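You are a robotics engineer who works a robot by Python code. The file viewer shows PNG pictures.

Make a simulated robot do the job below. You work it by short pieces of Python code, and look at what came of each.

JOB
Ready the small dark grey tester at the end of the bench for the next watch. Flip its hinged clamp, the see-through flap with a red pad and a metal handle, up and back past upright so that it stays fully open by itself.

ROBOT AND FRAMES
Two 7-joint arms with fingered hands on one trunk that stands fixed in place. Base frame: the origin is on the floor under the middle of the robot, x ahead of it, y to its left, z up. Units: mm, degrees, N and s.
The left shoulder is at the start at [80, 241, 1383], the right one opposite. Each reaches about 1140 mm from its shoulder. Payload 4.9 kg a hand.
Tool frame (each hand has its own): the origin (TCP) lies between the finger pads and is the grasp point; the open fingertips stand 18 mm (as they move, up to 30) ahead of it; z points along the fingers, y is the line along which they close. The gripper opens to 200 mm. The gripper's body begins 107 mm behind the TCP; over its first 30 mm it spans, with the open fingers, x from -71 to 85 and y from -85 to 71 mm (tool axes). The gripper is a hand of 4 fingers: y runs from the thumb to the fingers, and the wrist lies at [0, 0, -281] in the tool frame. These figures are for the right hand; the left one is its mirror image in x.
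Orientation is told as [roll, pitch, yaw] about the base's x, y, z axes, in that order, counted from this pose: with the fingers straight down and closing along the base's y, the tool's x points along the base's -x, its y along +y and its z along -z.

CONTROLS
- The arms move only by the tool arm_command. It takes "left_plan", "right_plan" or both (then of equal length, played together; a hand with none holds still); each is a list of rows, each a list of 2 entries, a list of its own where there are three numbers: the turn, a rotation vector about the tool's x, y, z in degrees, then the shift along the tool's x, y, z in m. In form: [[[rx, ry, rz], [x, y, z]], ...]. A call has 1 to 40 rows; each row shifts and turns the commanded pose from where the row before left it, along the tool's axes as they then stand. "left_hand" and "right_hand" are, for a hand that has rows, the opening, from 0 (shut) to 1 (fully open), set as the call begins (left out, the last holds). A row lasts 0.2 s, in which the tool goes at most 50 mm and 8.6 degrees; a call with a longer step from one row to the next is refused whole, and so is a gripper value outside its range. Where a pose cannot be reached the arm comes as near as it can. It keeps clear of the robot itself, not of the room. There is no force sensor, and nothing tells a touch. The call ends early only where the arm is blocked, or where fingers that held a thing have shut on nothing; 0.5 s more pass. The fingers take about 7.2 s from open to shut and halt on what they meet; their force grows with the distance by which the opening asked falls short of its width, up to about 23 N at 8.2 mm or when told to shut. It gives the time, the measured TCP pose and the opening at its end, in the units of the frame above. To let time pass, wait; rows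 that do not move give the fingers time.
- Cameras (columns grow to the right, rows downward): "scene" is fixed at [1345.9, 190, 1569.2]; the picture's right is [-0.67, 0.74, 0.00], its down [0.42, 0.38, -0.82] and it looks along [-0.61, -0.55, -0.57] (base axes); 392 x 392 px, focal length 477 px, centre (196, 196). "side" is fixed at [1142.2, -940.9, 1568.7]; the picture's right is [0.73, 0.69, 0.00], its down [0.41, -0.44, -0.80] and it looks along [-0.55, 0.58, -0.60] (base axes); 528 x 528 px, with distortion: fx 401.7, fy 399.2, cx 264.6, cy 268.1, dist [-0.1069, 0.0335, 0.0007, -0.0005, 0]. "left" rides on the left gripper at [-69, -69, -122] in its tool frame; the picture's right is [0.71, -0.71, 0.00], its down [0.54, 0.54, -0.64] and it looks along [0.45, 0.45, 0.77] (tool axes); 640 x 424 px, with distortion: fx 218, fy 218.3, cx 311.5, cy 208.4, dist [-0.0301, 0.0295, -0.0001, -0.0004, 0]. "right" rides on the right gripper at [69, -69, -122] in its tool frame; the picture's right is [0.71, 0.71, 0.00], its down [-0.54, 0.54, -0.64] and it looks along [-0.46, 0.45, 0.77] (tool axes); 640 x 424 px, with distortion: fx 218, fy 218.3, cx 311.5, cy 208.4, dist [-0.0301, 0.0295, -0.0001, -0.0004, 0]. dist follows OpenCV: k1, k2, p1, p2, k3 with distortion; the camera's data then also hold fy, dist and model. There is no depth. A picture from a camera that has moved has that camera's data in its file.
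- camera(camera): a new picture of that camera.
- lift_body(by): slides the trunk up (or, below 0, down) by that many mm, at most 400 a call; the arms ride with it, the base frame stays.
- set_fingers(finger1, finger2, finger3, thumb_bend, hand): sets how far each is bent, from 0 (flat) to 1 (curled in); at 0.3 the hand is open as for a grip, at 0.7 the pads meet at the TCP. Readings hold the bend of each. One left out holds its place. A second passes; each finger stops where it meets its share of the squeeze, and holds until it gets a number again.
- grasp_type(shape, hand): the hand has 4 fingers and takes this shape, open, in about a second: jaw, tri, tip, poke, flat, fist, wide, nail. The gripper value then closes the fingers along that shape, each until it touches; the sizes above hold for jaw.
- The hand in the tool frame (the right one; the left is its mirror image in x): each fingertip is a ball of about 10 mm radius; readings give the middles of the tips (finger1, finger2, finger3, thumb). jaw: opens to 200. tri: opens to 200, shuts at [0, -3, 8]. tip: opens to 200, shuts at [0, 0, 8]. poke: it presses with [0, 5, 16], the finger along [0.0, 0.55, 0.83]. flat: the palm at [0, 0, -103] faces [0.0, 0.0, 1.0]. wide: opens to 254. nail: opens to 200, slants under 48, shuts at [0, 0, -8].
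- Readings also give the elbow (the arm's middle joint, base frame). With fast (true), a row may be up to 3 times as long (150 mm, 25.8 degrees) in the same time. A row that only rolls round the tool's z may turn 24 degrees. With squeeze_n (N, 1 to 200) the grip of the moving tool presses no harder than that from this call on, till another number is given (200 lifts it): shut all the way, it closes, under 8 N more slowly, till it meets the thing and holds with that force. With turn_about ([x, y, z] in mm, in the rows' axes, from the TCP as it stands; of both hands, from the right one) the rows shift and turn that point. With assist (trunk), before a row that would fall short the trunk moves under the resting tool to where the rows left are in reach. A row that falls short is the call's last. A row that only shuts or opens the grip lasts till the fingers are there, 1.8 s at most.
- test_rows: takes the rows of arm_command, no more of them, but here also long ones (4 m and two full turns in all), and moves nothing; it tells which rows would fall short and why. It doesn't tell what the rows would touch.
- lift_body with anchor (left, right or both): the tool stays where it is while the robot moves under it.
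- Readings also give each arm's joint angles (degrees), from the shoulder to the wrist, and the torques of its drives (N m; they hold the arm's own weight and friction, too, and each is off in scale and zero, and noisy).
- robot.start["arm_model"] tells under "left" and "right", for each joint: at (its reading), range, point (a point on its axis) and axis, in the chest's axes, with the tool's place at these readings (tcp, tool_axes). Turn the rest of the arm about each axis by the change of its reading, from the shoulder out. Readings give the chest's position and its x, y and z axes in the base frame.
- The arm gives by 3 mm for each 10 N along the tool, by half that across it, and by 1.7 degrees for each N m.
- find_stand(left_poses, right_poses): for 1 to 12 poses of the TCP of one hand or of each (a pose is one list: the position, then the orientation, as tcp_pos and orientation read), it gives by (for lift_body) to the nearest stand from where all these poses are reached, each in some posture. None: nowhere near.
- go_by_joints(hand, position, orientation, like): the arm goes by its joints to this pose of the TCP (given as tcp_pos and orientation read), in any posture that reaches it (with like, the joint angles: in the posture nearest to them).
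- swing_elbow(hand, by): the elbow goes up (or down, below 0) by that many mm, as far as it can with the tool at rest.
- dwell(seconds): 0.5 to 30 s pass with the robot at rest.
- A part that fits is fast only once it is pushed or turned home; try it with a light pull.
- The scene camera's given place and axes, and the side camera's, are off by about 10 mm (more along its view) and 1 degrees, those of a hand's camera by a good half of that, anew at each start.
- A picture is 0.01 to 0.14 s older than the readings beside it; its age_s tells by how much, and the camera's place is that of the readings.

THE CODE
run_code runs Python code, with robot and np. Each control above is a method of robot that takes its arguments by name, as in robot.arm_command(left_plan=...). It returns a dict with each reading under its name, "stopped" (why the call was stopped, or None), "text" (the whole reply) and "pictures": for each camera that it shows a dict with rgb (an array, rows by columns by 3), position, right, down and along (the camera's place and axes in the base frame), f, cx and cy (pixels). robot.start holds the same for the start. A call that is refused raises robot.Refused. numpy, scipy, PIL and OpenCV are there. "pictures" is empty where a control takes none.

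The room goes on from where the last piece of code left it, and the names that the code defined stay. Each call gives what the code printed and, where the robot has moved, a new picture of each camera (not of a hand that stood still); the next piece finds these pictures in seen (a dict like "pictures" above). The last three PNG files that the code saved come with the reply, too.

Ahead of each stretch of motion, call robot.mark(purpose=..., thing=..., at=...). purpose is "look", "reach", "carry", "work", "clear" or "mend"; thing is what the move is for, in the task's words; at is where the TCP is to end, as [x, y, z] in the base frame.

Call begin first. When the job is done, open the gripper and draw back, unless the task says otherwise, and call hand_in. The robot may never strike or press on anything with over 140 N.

Request:
begin()

```text
The code runs in /workdir/runs/start0.
t: 0.0
left_tcp_pos: [745.8, 128.1, 1108.9]
left_orientation: [0.2, 0.1, 0.0]
left_finger_gap: 199.8
left_shape: jaw
left_bend: [0.3, 0.3, 0.3, 0.3]
left_fingertips: [[-109.8, -0.5, 7.8], [-0.9, 110.2, 7.9], [109.1, -1.0, 8.4], [-0.6, -109.5, 7.8]]
left_joint angles: [-48.8, 72.9, 69.1, 89.5, 108.6, 109.6, -124.2]
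left_joint torques: [1.94, 32.61, -15.76, 2.43, 0.03, 0.18, 0.54]
left_elbow: [391.9, -58.3, 1265.1]
right_tcp_pos: [347.2, -674.2, 1167.6]
right_orientation: [0.1, 0.1, 0.1]
right_finger_gap: 199.6
right_shape: jaw
right_bend: [0.3, 0.3, 0.3, 0.3]
right_fingertips: [[108.4, 0.1, 8.1], [0.0, 109.4, 7.6], [-108.9, -0.1, 7.5], [-0.3, -110.8, 7.8]]
right_joint angles: [2.0, 97.9, 85.9, 119.1, 81.3, 89.7, -31.4]
right_joint torques: [2.3, 27.15, -12.17, 2.79, 0.18, 0.24, 0.01]
right_elbow: [522.0, -296.8, 1446.9]
trunk travel left (down, up): [-401.0, 439.0]
chest position: [6.0, -3.2, 1383.3]
chest axes: [[1.0, 0.0, -0.0048], [0.0, 1.0, 0.0022], [0.0048, -0.0022, 1.0]]
at 0 s; pictures: scene, right, left, side
```

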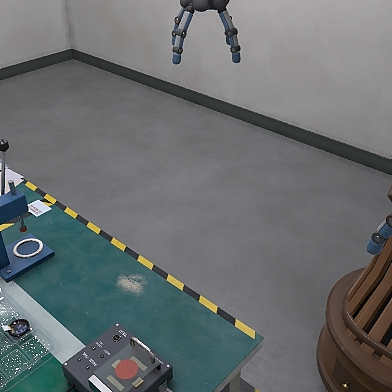

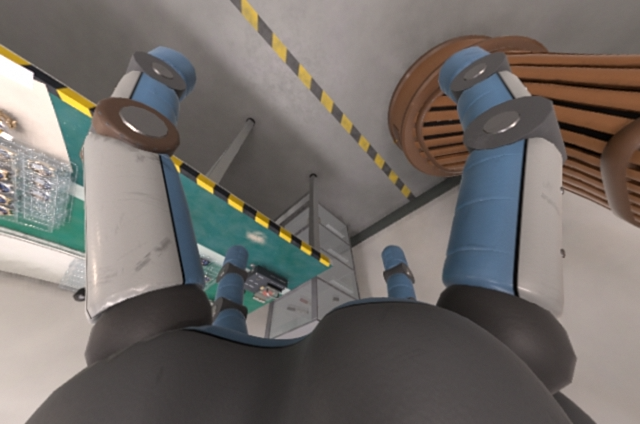

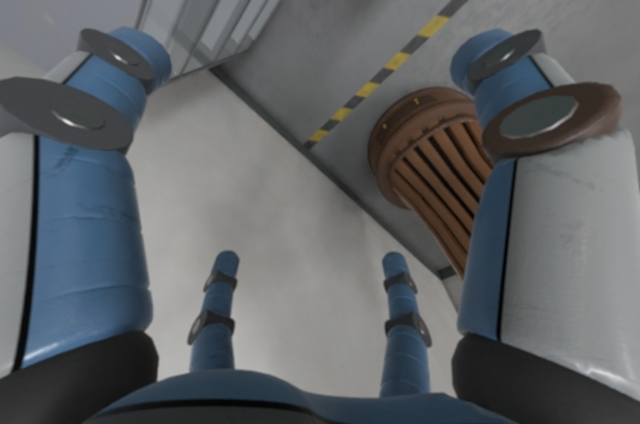

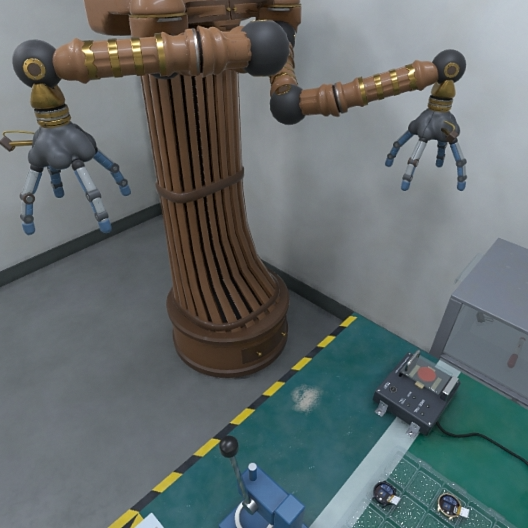

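```python
from PIL import Image
import cv2
P=robot.start['pictures']
for k,v in P.items():
    print(k,{a:(b if a!='rgb' else b.shape) for a,b in v.items()})
def crop(pic,box,s,name):
    im=Image.fromarray(pic['rgb']).crop(box)
    im=im.resize((im.width*s,im.height*s),Image.BICUBIC); im.save(name)
crop(P['scene'],(50,305,190,392),8,'a.png')
crop(P['side'],(360,335,480,445),9,'b.png')
print(robot.start['arm_model'])
```

```text
scene {'position': array([1345.9,  190. , 1569.2]), 'right': array([-0.671 ,  0.7415,  0.    ]), 'down': array([ 0.4225,  0.3823, -0.8218]), 'along': array([-0.6094, -0.5514, -0.5698]), 'f': 477.3, 'cx': 196.0, 'cy': 196.0, 'age_s': 0.089, 'rgb': (392, 392, 3)}
right {'position': array([ 279.1, -743.5, 1291.5]), 'right': array([-0.707 ,  0.7072,  0.0017]), 'down': array([0.543 , 0.5413, 0.642 ]), 'along': array([ 0.4532,  0.4548, -0.7667]), 'f': 218.0, 'cx': 311.5, 'cy': 208.4, 'fy': 218.3, 'dist': array([-0.0301,  0.0295, -0.0001, -0.0004,  0.    ]), 'model': 'radial', 'age_s': 0.046, 'rgb': (424, 640, 3)}
left {'position': array([ 816.2,   58.8, 1229.2]), 'right': array([-0.707 , -0.7072, -0.0008]), 'down': array([-0.5414,  0.5405,  0.6441]), 'along': array([-0.455 ,  0.4558, -0.7649]), 'f': 218.0, 'cx': 311.5, 'cy': 208.4, 'fy': 218.3, 'dist': array([-0.0301,  0.0295, -0.0001, -0.0004,  0.    ]), 'model': 'radial', 'age_s': 0.037, 'rgb': (424, 640, 3)}
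side {'position': array([1142.2, -940.9, 1568.7]), 'right': array([0.7286, 0.685 , 0.    ]), 'down': array([ 0.4143, -0.4407, -0.7964]), 'along': array([-0.5455,  0.5802, -0.6048]), 'f': 401.7, 'cx': 264.6, 'cy': 268.1, 'fy': 399.2, 'dist': array([-0.1069,  0.0335,  0.0007, -0.0005,  0.    ]), 'model': 'radial', 'age_s': 0.121, 'rgb': (528, 528, 3)}
{'left': {'at': [-48.8, 72.9, 69.11, 89.51, 108.59, 109.63, -124.25], 'range': [[-107.0, 107.0], [-66.0, 124.0], [-147.0, 147.0], [2.0, 147.0], [-164.0, 164.0], [-115.0, 115.0], [-172.0, 172.0]], 'point': [[72.8, 244.3, 110.3], [73.4, 244.0, 0.0], [158.0, 147.5, -38.9], [387.4, -55.6, -115.3], [515.8, -15.4, -82.4], [733.5, 133.7, 13.3], [734.1, 133.4, -56.7]], 'axis': [[-0.0048, 0.0022, 1.0], [-0.7524, -0.6587, -0.0021], [-0.631, 0.7198, 0.2895], [-0.0915, -0.4396, 0.8935], [-0.7757, -0.5312, -0.3408], [-0.5627, 0.8267, -0.0077], [-0.0086, 0.0035, 1.0]], 'slides': [False, False, False, False, False, False, False], 'tcp': [735.9, 132.7, -267.4], 'tool_axes': [[-1.0, 0.0001, -0.0086], [0.0001, 1.0, -0.0035], [0.0086, -0.0035, -1.0]]}, 'right': {'at': [1.99, 97.93, 85.91, 119.12, 81.3, 89.74, -31.38], 'range': [[-107.0, 107.0], [-66.0, 124.0], [-147.0, 147.0], [2.0, 147.0], [-164.0, 164.0], [-115.0, 115.0], [-172.0, 172.0]], 'point': [[72.8, -237.6, 111.3], [73.4, -237.9, 1.0], [206.1, -242.4, 20.2], [513.8, -294.4, 67.9], [479.9, -428.5, 73.8], [333.8, -668.1, 72.1], [334.4, -668.4, 2.1]], 'axis': [[0.0048, -0.0022, -1.0], [-0.0348, -0.9994, 0.0021], [0.9892, -0.0342, 0.1428], [0.1398, -0.0783, -0.9871], [-0.5206, -0.8538, -0.0061], [0.8537, -0.5206, 0.0091], [0.0085, -0.0035, -1.0]], 'slides': [False, False, False, False, False, False, False], 'tcp': [336.2, -669.1, -208.6], 'tool_axes': [[-1.0, 0.0, -0.0085], [0.0, 1.0, -0.0035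], [0.0085, -0.0035, -1.0]]}}
at 0 s; pictures: a.png, b.png
```

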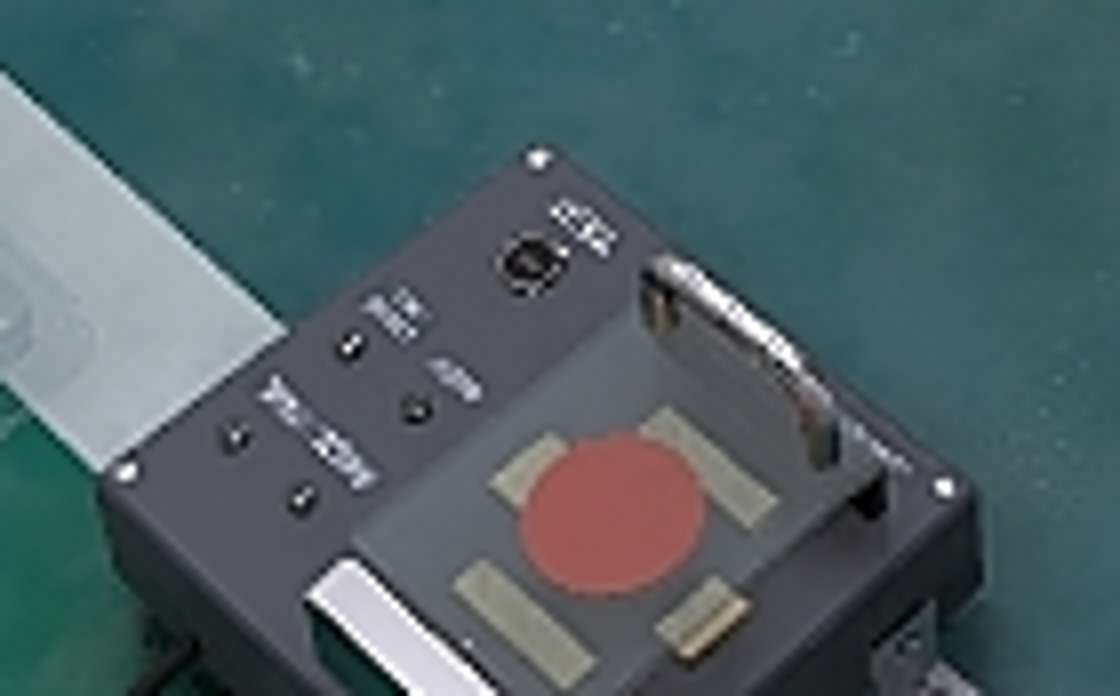

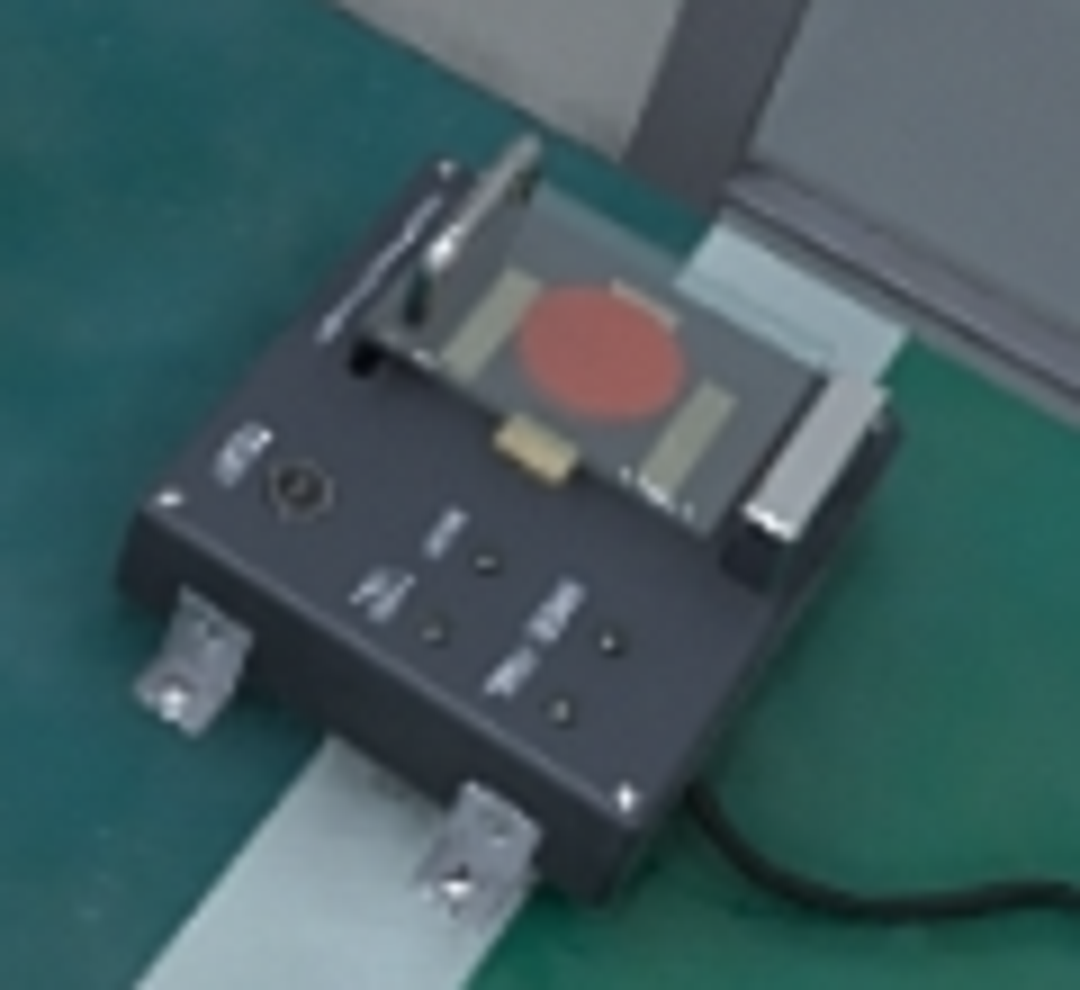

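```python
def ray(p,uv):
    K=np.array([[p['f'],0,p['cx']],[0,p.get('fy',p['f']),p['cy']],[0,0,1]])
    d=np.array(p.get('dist',np.zeros(5)),float)
    n=cv2.undistortPointsIter(np.array([[uv]],float),K,d,None,None,(3,100,1e-9))[0,0]
    v=n[0]*np.array(p['right'])+n[1]*np.array(p['down'])+np.array(p['along'])
    return np.array(p['position'],float),v/np.linalg.norm(v)
def proj(p,X):
    X=np.atleast_2d(np.array(X,float))-p['position']
    c=np.stack([X@p['right'],X@p['down'],X@p['along']],1)
    K=np.array([[p['f'],0,p['cx']],[0,p.get('fy',p['f']),p['cy']],[0,0,1]])
    d=np.array(p.get('dist',np.zeros(5)),float)
    return cv2.projectPoints(c,np.zeros(3),np.zeros(3),K,d)[0][:,0]
def tri(rs):
    A=np.zeros((3,3));b=np.zeros(3)
    for o,v in rs:
        M=np.eye(3)-np.outer(v,v);A+=M;b+=M@o
    X=np.linalg.solve(A,b)
    return X,[np.linalg.norm(np.cross(X-o,v)) for o,v in rs]
sc=lambda u,v:(50+u/8,305+v/8)
sd=lambda u,v:(360+u/9,335+v/9)
F={'A':((538,158),(168,497)),'B':((125,470),(625,797)),'C':((944,487),(447,167)),'red':((613,514),(600,352)),
'h1':((660,268),(428,268)),'h2':((822,408),(530,148)),'p1':((660,328),(415,318)),'p2':((822,462),(520,198)),'btn':((531,263),(299,488)),'hinge1':((305,595),(790,540)),'hinge2':((348,556),(745,512)),'k1':((349,345),(433,632)),'k2':((415,408),(486,562)),'k3':((234,436),(561,710)),'k4':((303,498),(609,641)),'fl1':((352,540),(708,535)),'fl2':((885,470),(535,185)),'fl3':((640,305),(365,325))}
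np.set_printoptions(precision=1,suppress=True)
for k,(a,b) in F.items():
    X,e=tri([ray(P['scene'],sc(*a)),ray(P['side'],sd(*b))]);print(k,X,np.round(e,1))
crop(P['right'],(225,245,345,325),9,'a.png')
crop(P['side'],(330,200,528,460),4,'b.png')
crop(P['scene'],(0,130,392,392),3,'c.png')
```

```text
A [ 963.9 -365.6  799.5] [7.2 7.2]
B [1090.4 -365.7  798.9] [6.3 6.3]
C [ 964.8 -218.7  801.6] [6.9 6.9]
red [1027.9 -261.8  815.7] [6.3 6.3]
h1 [ 986.4 -289.6  840.4] [6.6 6.6]
h2 [ 987.3 -233.6  839.7] [6.7 6.7]
p1 [ 988.  -289.4  820.7] [7.2 7.2]
p2 [ 989.  -233.6  821.3] [6.3 6.3]
btn [ 987.3 -340.8  800.2] [6.8 6.8]
hinge1 [1091.1 -291.2  824.2] [6.1 6.1]
hinge2 [1079.  -291.5  825. ] [6. 6.]
k1 [1033.1 -355.2  799. ] [6.1 6.1]
k2 [1033.8 -328.5  799.9] [6.5 6.5]
k3 [1067.6 -354.3  799.2] [6.2 6.2]
k4 [1067.4 -328.3  799.3] [6. 6.]
fl1 [1073.9 -298.4  818.5] [5.6 5.6]
fl2 [ 984.9 -222.3  819.2] [1.7 1.7]
fl3 [ 982.1 -299.8  818.4] [10.5 10.5]
at 0 s; pictures: a.png, b.png, c.png
```

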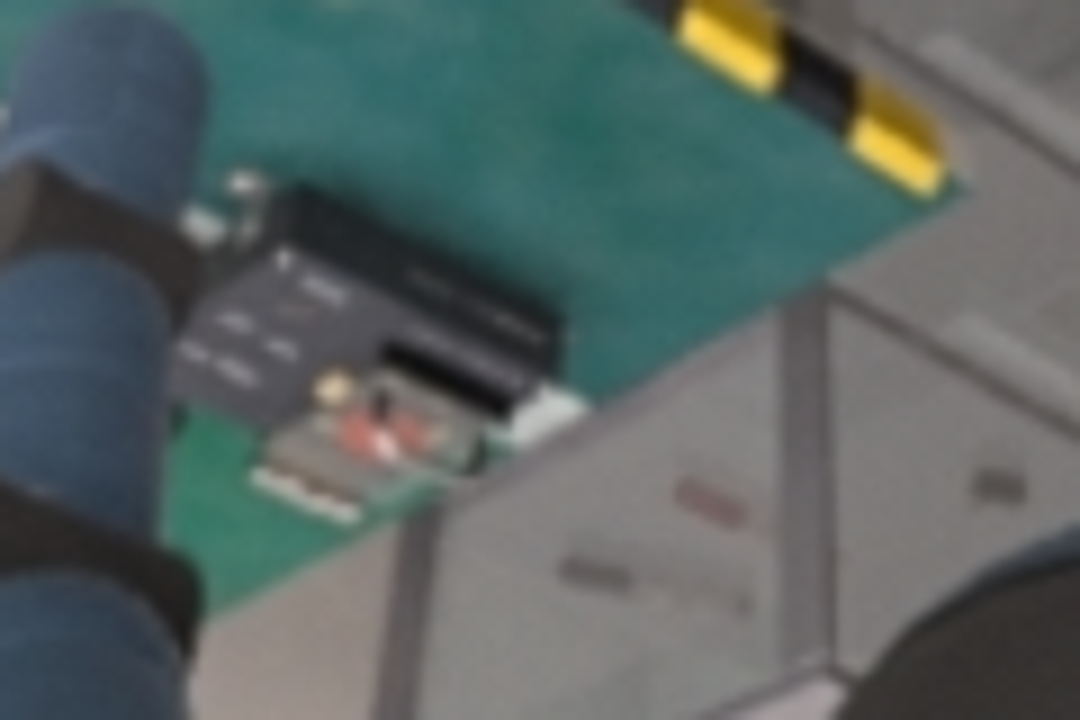

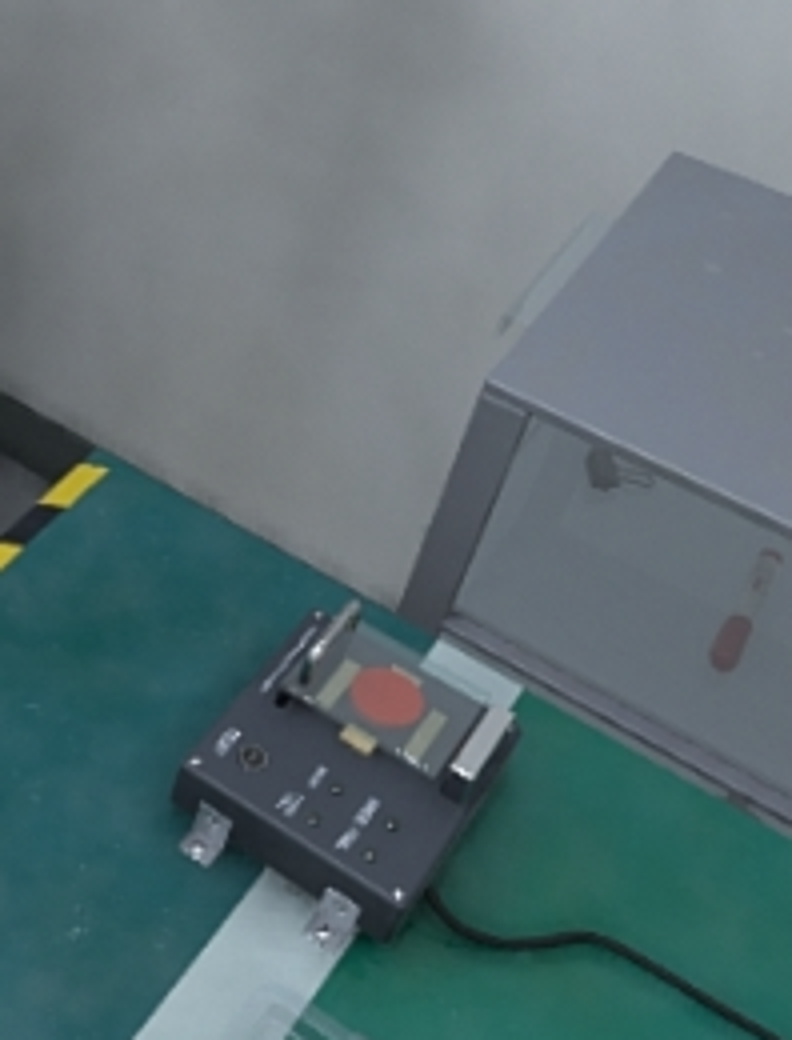

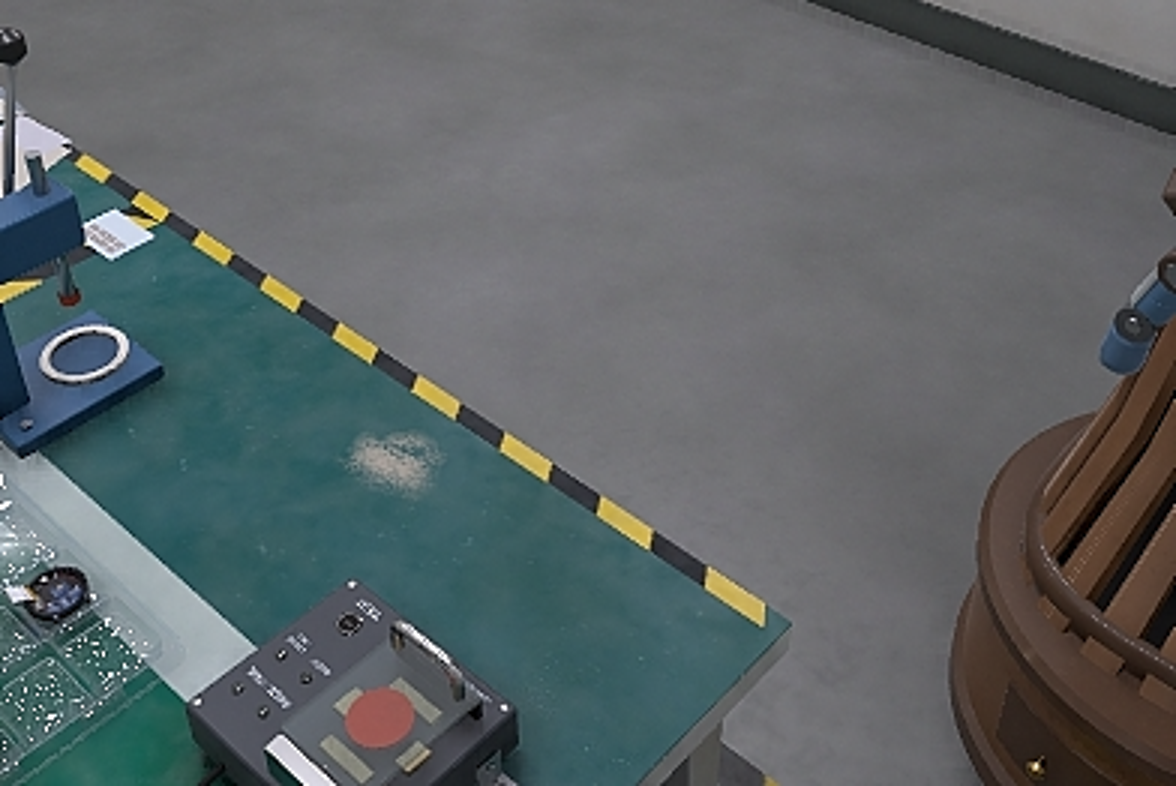

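```python
from scipy.spatial.transform import Rotation as Rot, Slerp
R0=np.diag([-1.,1,-1])
def RM(o): return Rot.from_euler('xyz',o,degrees=True).as_matrix()@R0
def rows_from(p,R,poses):
    out=[]
    for q,Q in poses:
        out.append([list(map(float,Rot.from_matrix(R.T@Q).as_rotvec(degrees=True))),list(map(float,R.T@(np.array(q)-p)/1000))]);p,R=np.array(q,float),Q
    return out
print('knob',tri([ray(P['scene'],(3,145)),ray(P['side'],(229,446))]))
print('bench corner',tri([ray(P['scene'],(263.5,338)),ray(P['side'],(354.5,312))]), tri([ray(P['scene'],(263.5,338)),ray(P['side'],(354.5,312)),ray(P['right'],(225+968/9,245+190/9))]))
# cabinet's near upright edge
for uv in [(451,295),(430,352),(499,238)]:
    o,v=ray(P['side'],uv)
    print(uv,[ (o+v*(y-o[1])/v[1]).round() for y in (-140,-100,-50,0,100,200)])
o,v=ray(P['right'],(225+780/9,245+400/9));print([ (o+v*(y-o[1])/v[1]).round() for y in (-140,-100,-50,0,100)])
for e in (35,40,45,50):
    print(e,robot.find_stand(right_poses=[[930,-262,870,0,e-90,0],[970,-262,835,0,e-90,0],[1060,-262,925,0,e-90,0],[1125,-262,910,0,e-90,0]])['text'])
crop(P['left'],(0,0,320,212),3,'a.png')
crop(P['right'],(220,170,420,345),5,'b.png')
```

```text
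knob (array([ 924.6, -773.3, 1051.6]), [np.float64(7.898920388454809), np.float64(7.898920388454971)])
bench corner (array([ 758.3, -142.8,  756.6]), [np.float64(8.441329889658906), np.float64(8.44132988965896)]) (array([ 756.8, -142.4,  754.6]), [np.float64(8.731933322778952), np.float64(8.341749141289133), np.float64(1.3715074805581726)])
(451, 295) [array([ 986., -140.,  965.]), array([ 978., -100.,  935.]), array([968., -50., 897.]), array([959.,   0., 860.]), array([939., 100., 784.]), array([920., 200., 709.])]
(430, 352) [array([ 987., -140.,  766.]), array([ 980., -100.,  726.]), array([970., -50., 676.]), array([960.,  -0., 626.]), array([941., 100., 525.]), array([922., 200., 425.])]
(499, 238) [array([1036., -140., 1147.]), array([1030., -100., 1126.]), array([1024.,  -50., 1099.]), array([1017.,    0., 1073.]), array([1004.,  100., 1020.]), array([991., 200., 968.])]
[array([ 881., -140.,  807.]), array([ 921., -100.,  775.]), array([970., -50., 735.]), array([1020.,    0.,  695.]), array([1120.,  100.,  614.])]
35 by: -300.0
40 by: None
45 by: None
50 by: None
at 0 s; pictures: scene, side, a.png, b.png
```

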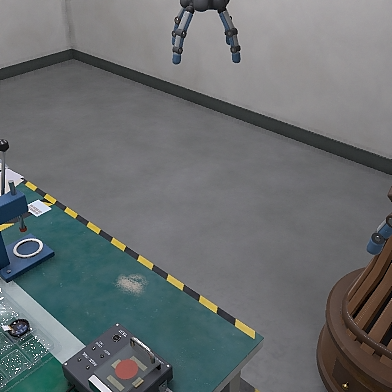

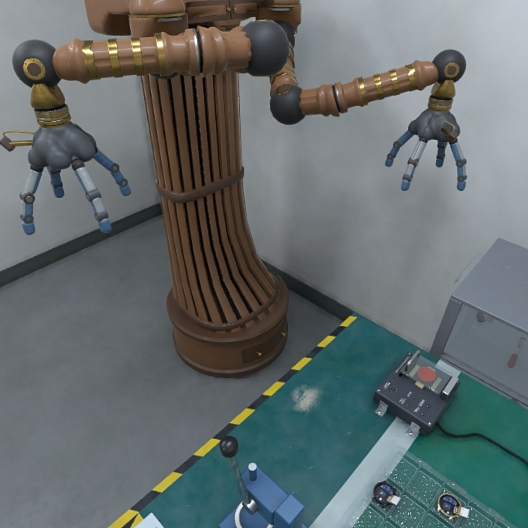

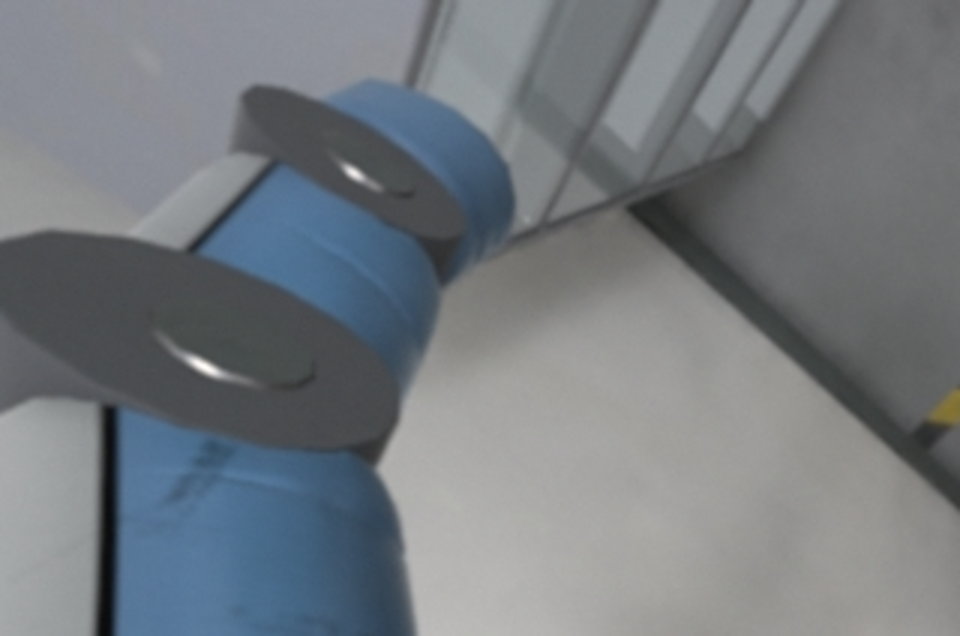

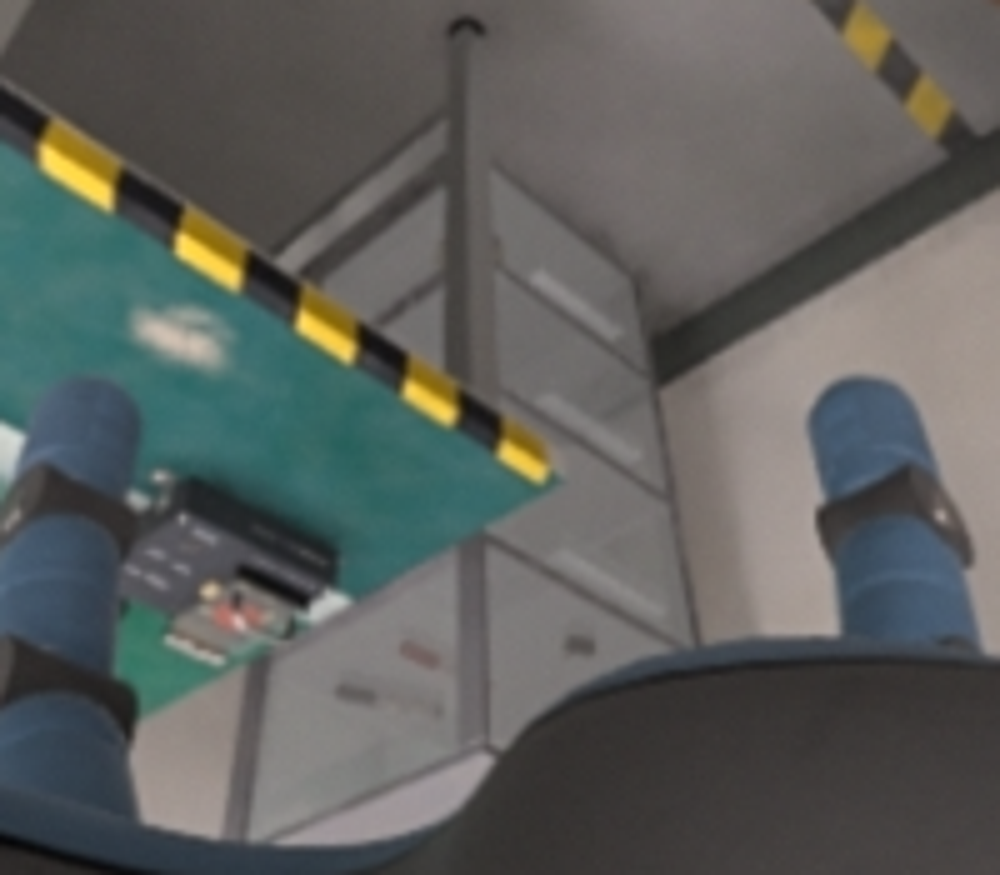

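```python
def RT(e,roll): return RM([0,e-90,0])@Rot.from_euler('z',roll,degrees=True).as_matrix()
def ori(R): return list(map(float,Rot.from_matrix(R@R0.T).as_euler('xyz',degrees=True)))
print(np.round(RT(30,-45)*100))
for e1,xe in ((30,1115),(30,1130),(33,1115),(33,1130),(26,1130),(26,1140)):
    print(e1,xe,robot.find_stand(right_poses=[[930,-262,870]+ori(RT(42,0)),[970,-262,835]+ori(RT(42,0)),[1060,-262,925]+ori(RT(e1+3,-35)),[xe,-262,905]+ori(RT(e1,-45))])['text'])
```

```text
[[-35. -35.  87.]
 [-71.  71.   0.]
 [-61. -61. -50.]]
30 1115 by: -300.0
30 1130 by: -300.0
33 1115 by: -300.0
33 1130 by: -300.0
26 1130 by: -300.0
26 1140 by: -300.0
at 0 s; pictures: scene, side
```

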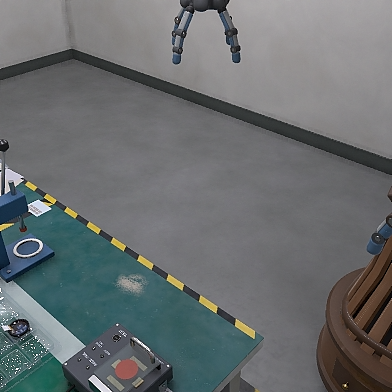

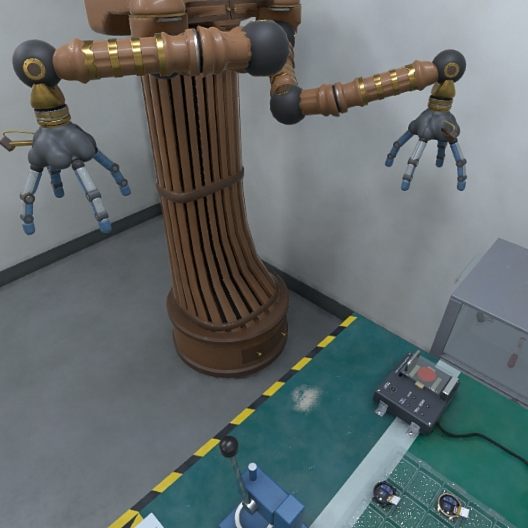

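```python
def onz(p,uv,z):
    o,v=ray(p,uv);return o+v*(z-o[2])/v[2]
c=[onz(P['left'],(136,27),900),onz(P['left'],(143,1),900),onz(P['left'],(247,51),0)]
print(c)
assert min(q[0] for q in c)>920
robot.mark(purpose='reach',thing="the clamp's metal handle",at=[925,-262,868])
r=robot.lift_body(by=-300);print(r['text'])
r=robot.grasp_type(shape='poke',hand='right');print(r['text'])
p0=np.array(r['right_tcp_pos']);Ra=RM(r['right_orientation'])
p1=np.array([925,-262,868.]);Rb=RT(42,0)
sl=Slerp([0,1],Rot.from_matrix([Ra,Rb]))
N=20
w=np.minimum(np.minimum(np.arange(1,N+1)/3,np.arange(N,0,-1)/5),1);s=np.cumsum(w)/w.sum()
poses=[(p0+(p1-p0)*t+np.array([0,0,35*np.sin(np.pi*t)]),sl(min(t,1)).as_matrix()) for t in s]
rows=rows_from(p0,Ra,poses)
print(robot.test_rows(right_plan=rows)['text'])
```

```text
[array([956.6, 205. , 900. ]), array([957.5, 176.5, 900. ]), array([964.4, 332. ,   0. ])]
t: 4.1
left_tcp_pos: [746.4, 127.7, 808.4]
left_orientation: [0.2, 0.1, 0.0]
left_finger_gap: 199.8
left_shape: jaw
left_bend: [0.3, 0.3, 0.3, 0.3]
left_fingertips: [[-109.8, -0.5, 7.8], [-0.9, 110.2, 7.9], [109.1, -1.0, 8.4], [-0.6, -109.5, 7.8]]
left_joint angles: [-48.7, 72.9, 69.0, 89.1, 108.7, 109.5, -124.0]
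left_joint torques: [1.11, 32.53, -16.22, 2.24, 0.06, 0.19, 0.59]
left_elbow: [393.5, -56.5, 966.6]
right_tcp_pos: [347.3, -673.2, 867.6]
right_orientation: [0.1, 0.1, 0.1]
right_finger_gap: 199.6
right_shape: jaw
right_bend: [0.3, 0.3, 0.3, 0.3]
right_fingertips: [[108.4, 0.1, 8.1], [0.0, 109.4, 7.6], [-108.9, -0.1, 7.5], [-0.3, -110.8, 7.8]]
right_joint angles: [2.0, 97.8, 85.9, 118.9, 81.3, 89.8, -31.2]
right_joint torques: [1.44, 26.24, -11.49, 1.84, 0.18, 0.05, 0.0]
right_elbow: [522.4, -299.4, 1147.3]
trunk travel left (down, up): [-101.0, 739.0]
chest position: [5.1, -1.6, 1083.3]
chest axes: [[1.0, 0.0, -0.0047], [0.0, 1.0, 0.0022], [0.0047, -0.0022, 1.0]]
t: 5.7
left_tcp_pos: [746.5, 127.6, 808.0]
left_orientation: [0.2, 0.1, 0.0]
left_finger_gap: 199.8
left_shape: jaw
left_bend: [0.3, 0.3, 0.3, 0.3]
left_fingertips: [[-109.8, -0.5, 7.8], [-0.9, 110.2, 7.9], [109.1, -1.0, 8.4], [-0.6, -109.5, 7.8]]
left_joint angles: [-48.7, 72.9, 69.1, 89.1, 108.7, 109.5, -124.0]
left_joint torques: [1.08, 32.63, -15.64, 2.45, 0.06, 0.28, 0.6]
left_elbow: [392.0, -58.6, 968.6]
right_tcp_pos: [347.5, -673.3, 867.3]
right_orientation: [0.1, 0.1, 0.1]
right_finger_gap: 0.1
right_shape: poke
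right_bend: [0.75, 0.75, 0.75, 0.82]
right_fingertips: [[30.8, 0.1, -35.2], [-0.5, 32.5, -35.6], [-33.6, -0.1, -37.4], [-0.4, 2.7, 6.6]]
right_joint angles: [2.0, 97.8, 85.9, 118.9, 81.3, 89.8, -31.2]
right_joint torques: [1.7, 27.97, -12.36, 2.15, 0.11, 0.23, 0.04]
right_elbow: [522.4, -299.4, 1147.3]
trunk travel left (down, up): [-101.0, 739.0]
chest position: [5.2, -1.7, 1083.3]
chest axes: [[1.0, 0.0, -0.0048], [0.0, 1.0, 0.0022], [0.0048, -0.0022, 1.0]]
every row is in reach
right fingertips at the last pose, as now bent (base frame): [[877.0, -262.0, 870.0], [898.0, -229.0, 893.0], [919.0, -262.0, 919.0], [929.0, -260.0, 865.0]]
at 6 s; pictures: scene, right, left, side
```

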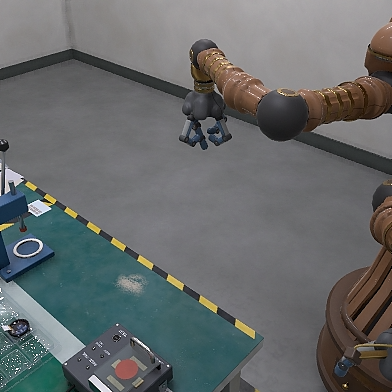

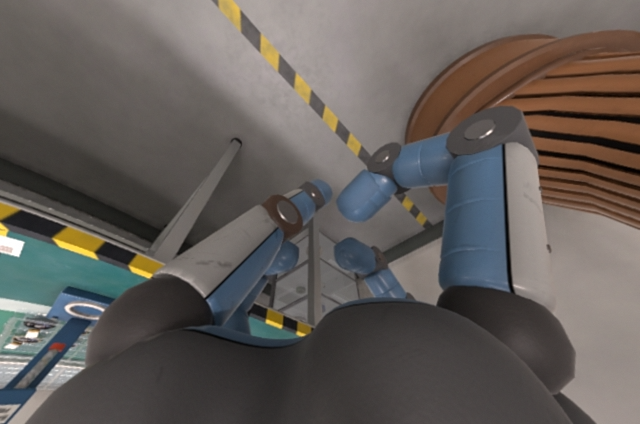

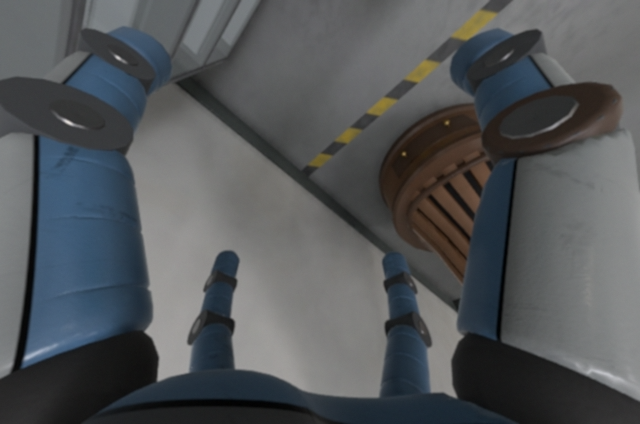

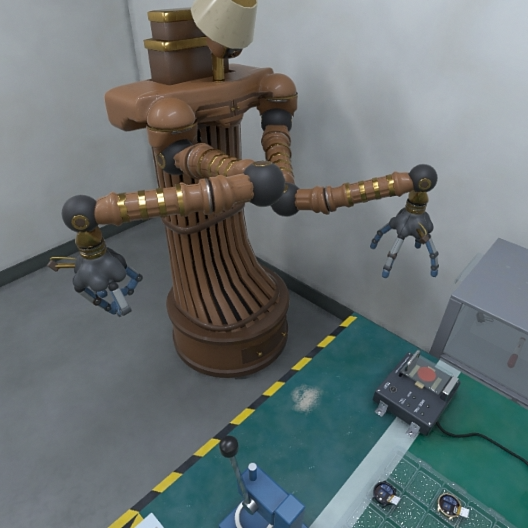

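```python
S1=dict(seen);r1=r
r=robot.arm_command(right_plan=rows);print(r['text'])
r2=r
S2={k:robot.camera(camera=k)['pictures'][k] for k in ('scene','side','right')}
crop(S2['scene'],(50,260,230,392),6,'a.png')
crop(S2['side'],(340,300,480,445),7,'b.png')
crop(S2['right'],(200,70,440,270),5,'c.png')
```

```text
t: 10.8
left_tcp_pos: [746.2, 127.9, 808.0]
left_orientation: [0.2, 0.1, 0.0]
left_finger_gap: 199.8
left_shape: jaw
left_bend: [0.3, 0.3, 0.3, 0.3]
left_fingertips: [[-109.8, -0.5, 7.8], [-0.9, 110.2, 7.9], [109.1, -1.0, 8.4], [-0.6, -109.5, 7.8]]
left_joint angles: [-48.8, 73.0, 68.9, 89.2, 108.5, 109.7, -124.0]
left_joint torques: [0.52, 32.2, -15.97, 2.19, 0.1, 0.26, 0.57]
left_elbow: [392.5, -58.7, 965.7]
right_tcp_pos: [922.9, -262.1, 868.5]
right_orientation: [0.0, -47.9, -0.1]
right_finger_gap: 0.1
right_shape: poke
right_bend: [0.75, 0.75, 0.75, 0.8]
right_fingertips: [[34.5, -0.4, -39.5], [0.5, 33.8, -39.4], [-35.2, 0.3, -37.5], [0.8, 0.1, 8.0]]
right_joint angles: [-44.1, 94.3, 96.8, 97.4, 131.2, 57.8, 21.1]
right_joint torques: [1.36, 33.28, -13.79, 3.41, 1.38, -0.23, -0.05]
right_elbow: [430.6, 40.8, 1111.9]
right joints allow a turn about the tool's z of: [180.0, 0.0]
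trunk travel left (down, up): [-101.0, 739.0]
chest position: [6.7, -1.0, 1082.8]
chest axes: [[1.0, 0.0, -0.0054], [0.0, 1.0, 0.0003], [0.0054, -0.0003, 1.0]]
at 11 s; pictures: scene, right, side, a.png, b.png, c.png
```

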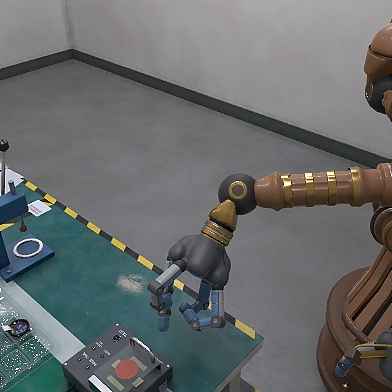

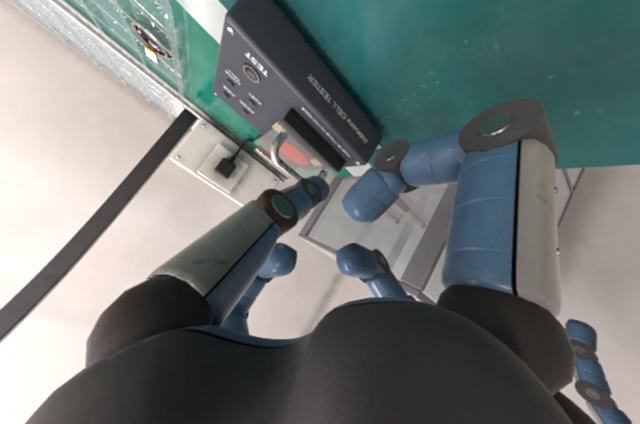

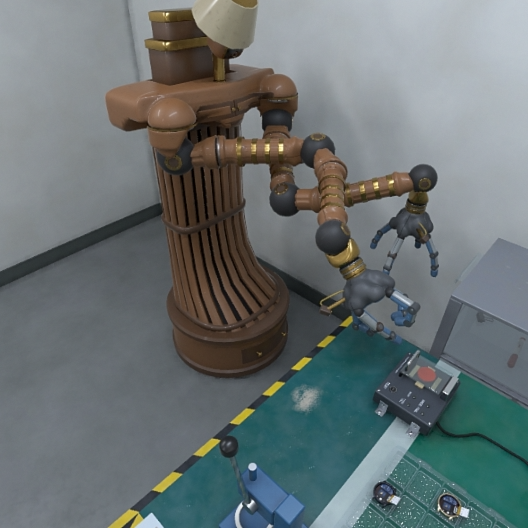

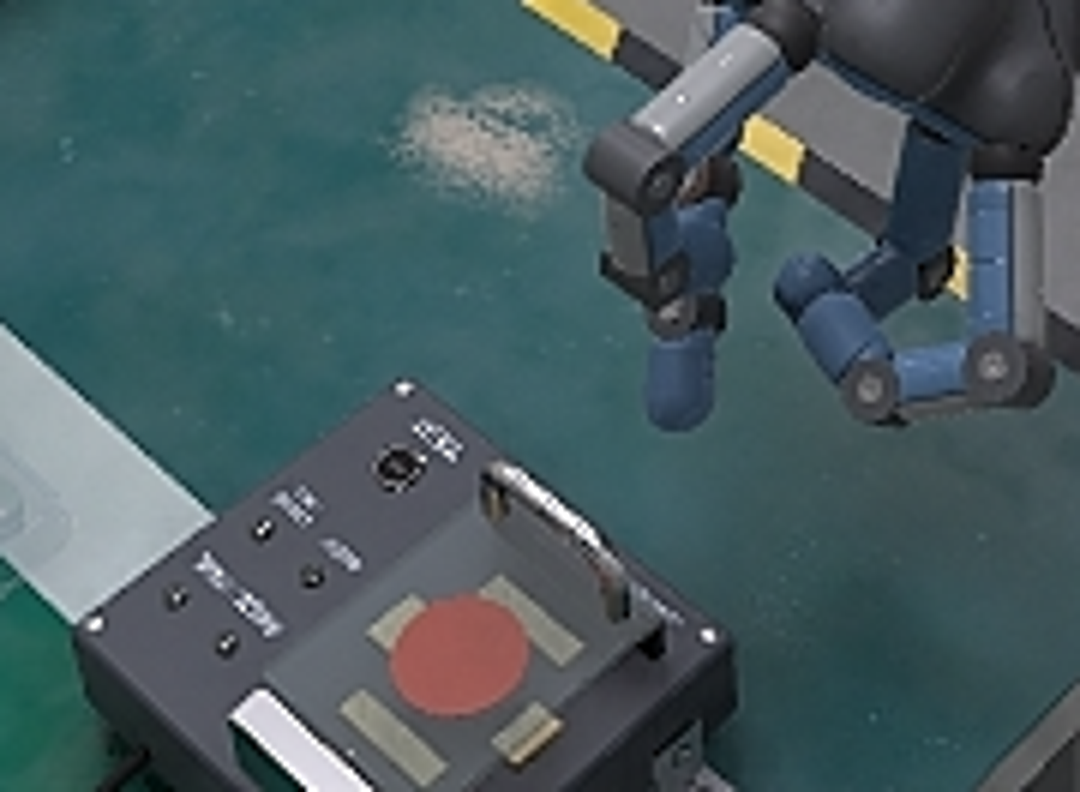

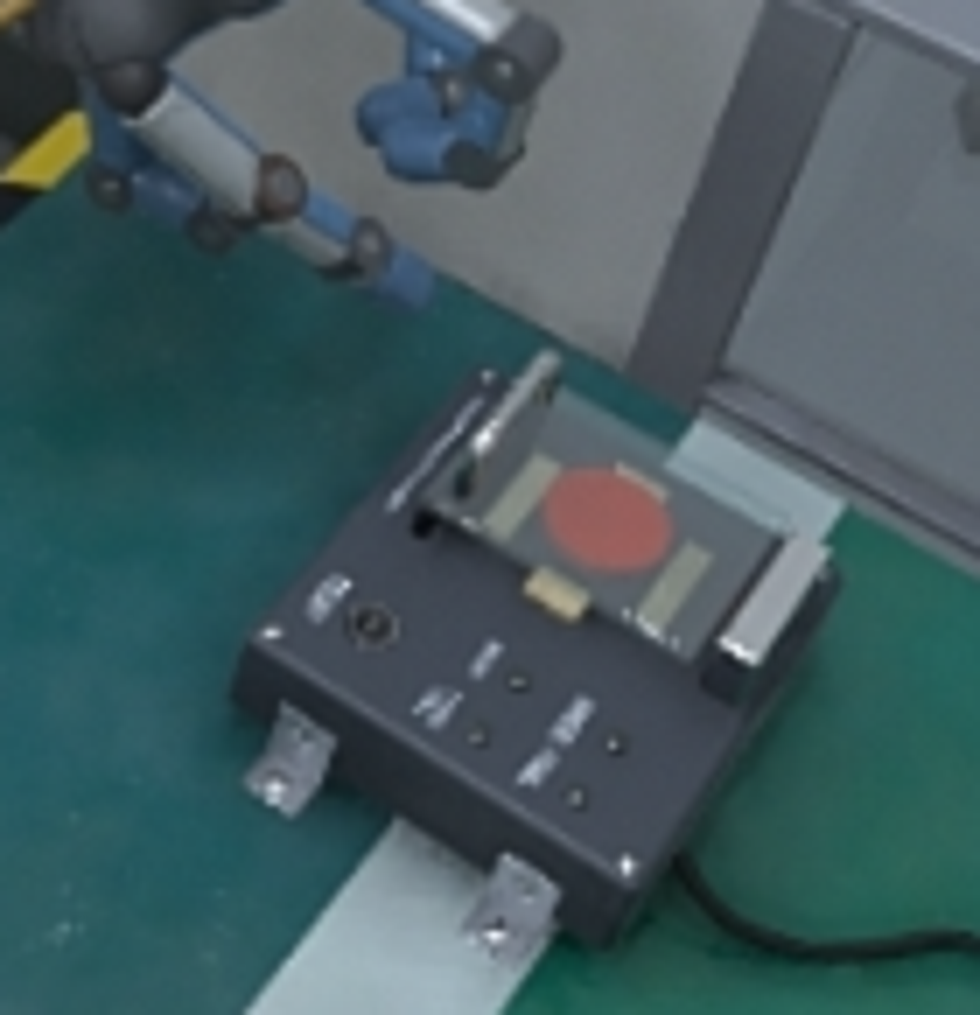

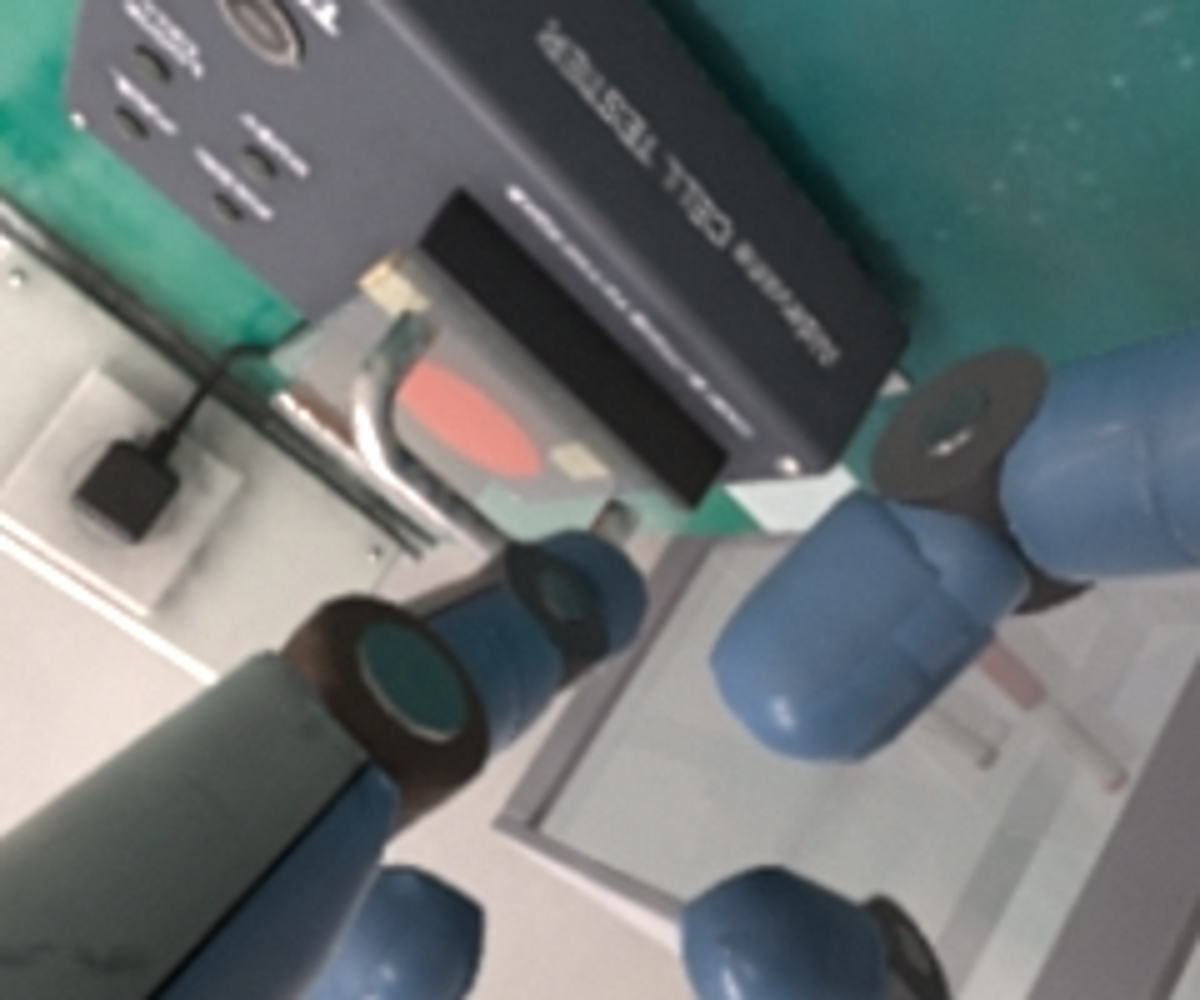

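```python
from PIL import ImageDraw
def tips(r,h): return np.array(r[h+'_tcp_pos'])+np.array(r[h+'_fingertips'])@RM(r[h+'_orientation']).T
def avg(k,n=6):
    ps=[robot.camera(camera=k)['pictures'][k] for _ in range(n)]
    p=dict(ps[0]);p['rgb']=np.mean([q['rgb'] for q in ps],0).round().astype(np.uint8);return p
def view(pic,box,s,pts=(),rad=None,gam=0.8):
    a=(255*(pic['rgb']/255.)**gam).astype(np.uint8)
    im=Image.fromarray(a).crop(box);im=im.resize((im.width*s,im.height*s),Image.BICUBIC)
    d=ImageDraw.Draw(im)
    for X in pts:
        u=(proj(pic,X)[0]-box[:2])*s
        d.ellipse([u[0]-2,u[1]-2,u[0]+2,u[1]+2],fill='red')
        if rad:
            q=rad*pic['f']/((np.array(X)-pic['position'])@pic['along'])*s
            d.ellipse([u[0]-q,u[1]-q,u[0]+q,u[1]+q],outline='yellow')
    return im
S2={k:avg(k) for k in ('scene','side','right')}
T2=tips(r2,'right');print(T2)
print({a:b for a,b in S2['right'].items() if a!='rgb'})
view(S2['scene'],(100,280,210,392),10,T2,10).save('a.png')
view(S2['side'],(365,295,470,410),10,T2,10).save('b.png')
view(S2['right'],(200,0,400,290),4,T2,10).save('c.png')
```

```text
[[ 870.5 -262.4  869.4]
 [ 893.4 -228.2  894.5]
 [ 918.7 -261.8  919.8]
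 [ 928.3 -262.   862.5]]
{'position': array([ 787.6, -332. ,  901.6]), 'right': array([-0.5,  0.7, -0.5]), 'down': array([-0.1,  0.5,  0.8]), 'along': array([ 0.9,  0.5, -0.2]), 'f': 218.0, 'cx': 311.5, 'cy': 208.4, 'fy': 218.3, 'dist': array([-0.,  0., -0., -0.,  0.]), 'model': 'radial', 'age_s': 0.029}
at 11 s; pictures: a.png, b.png, c.png
```

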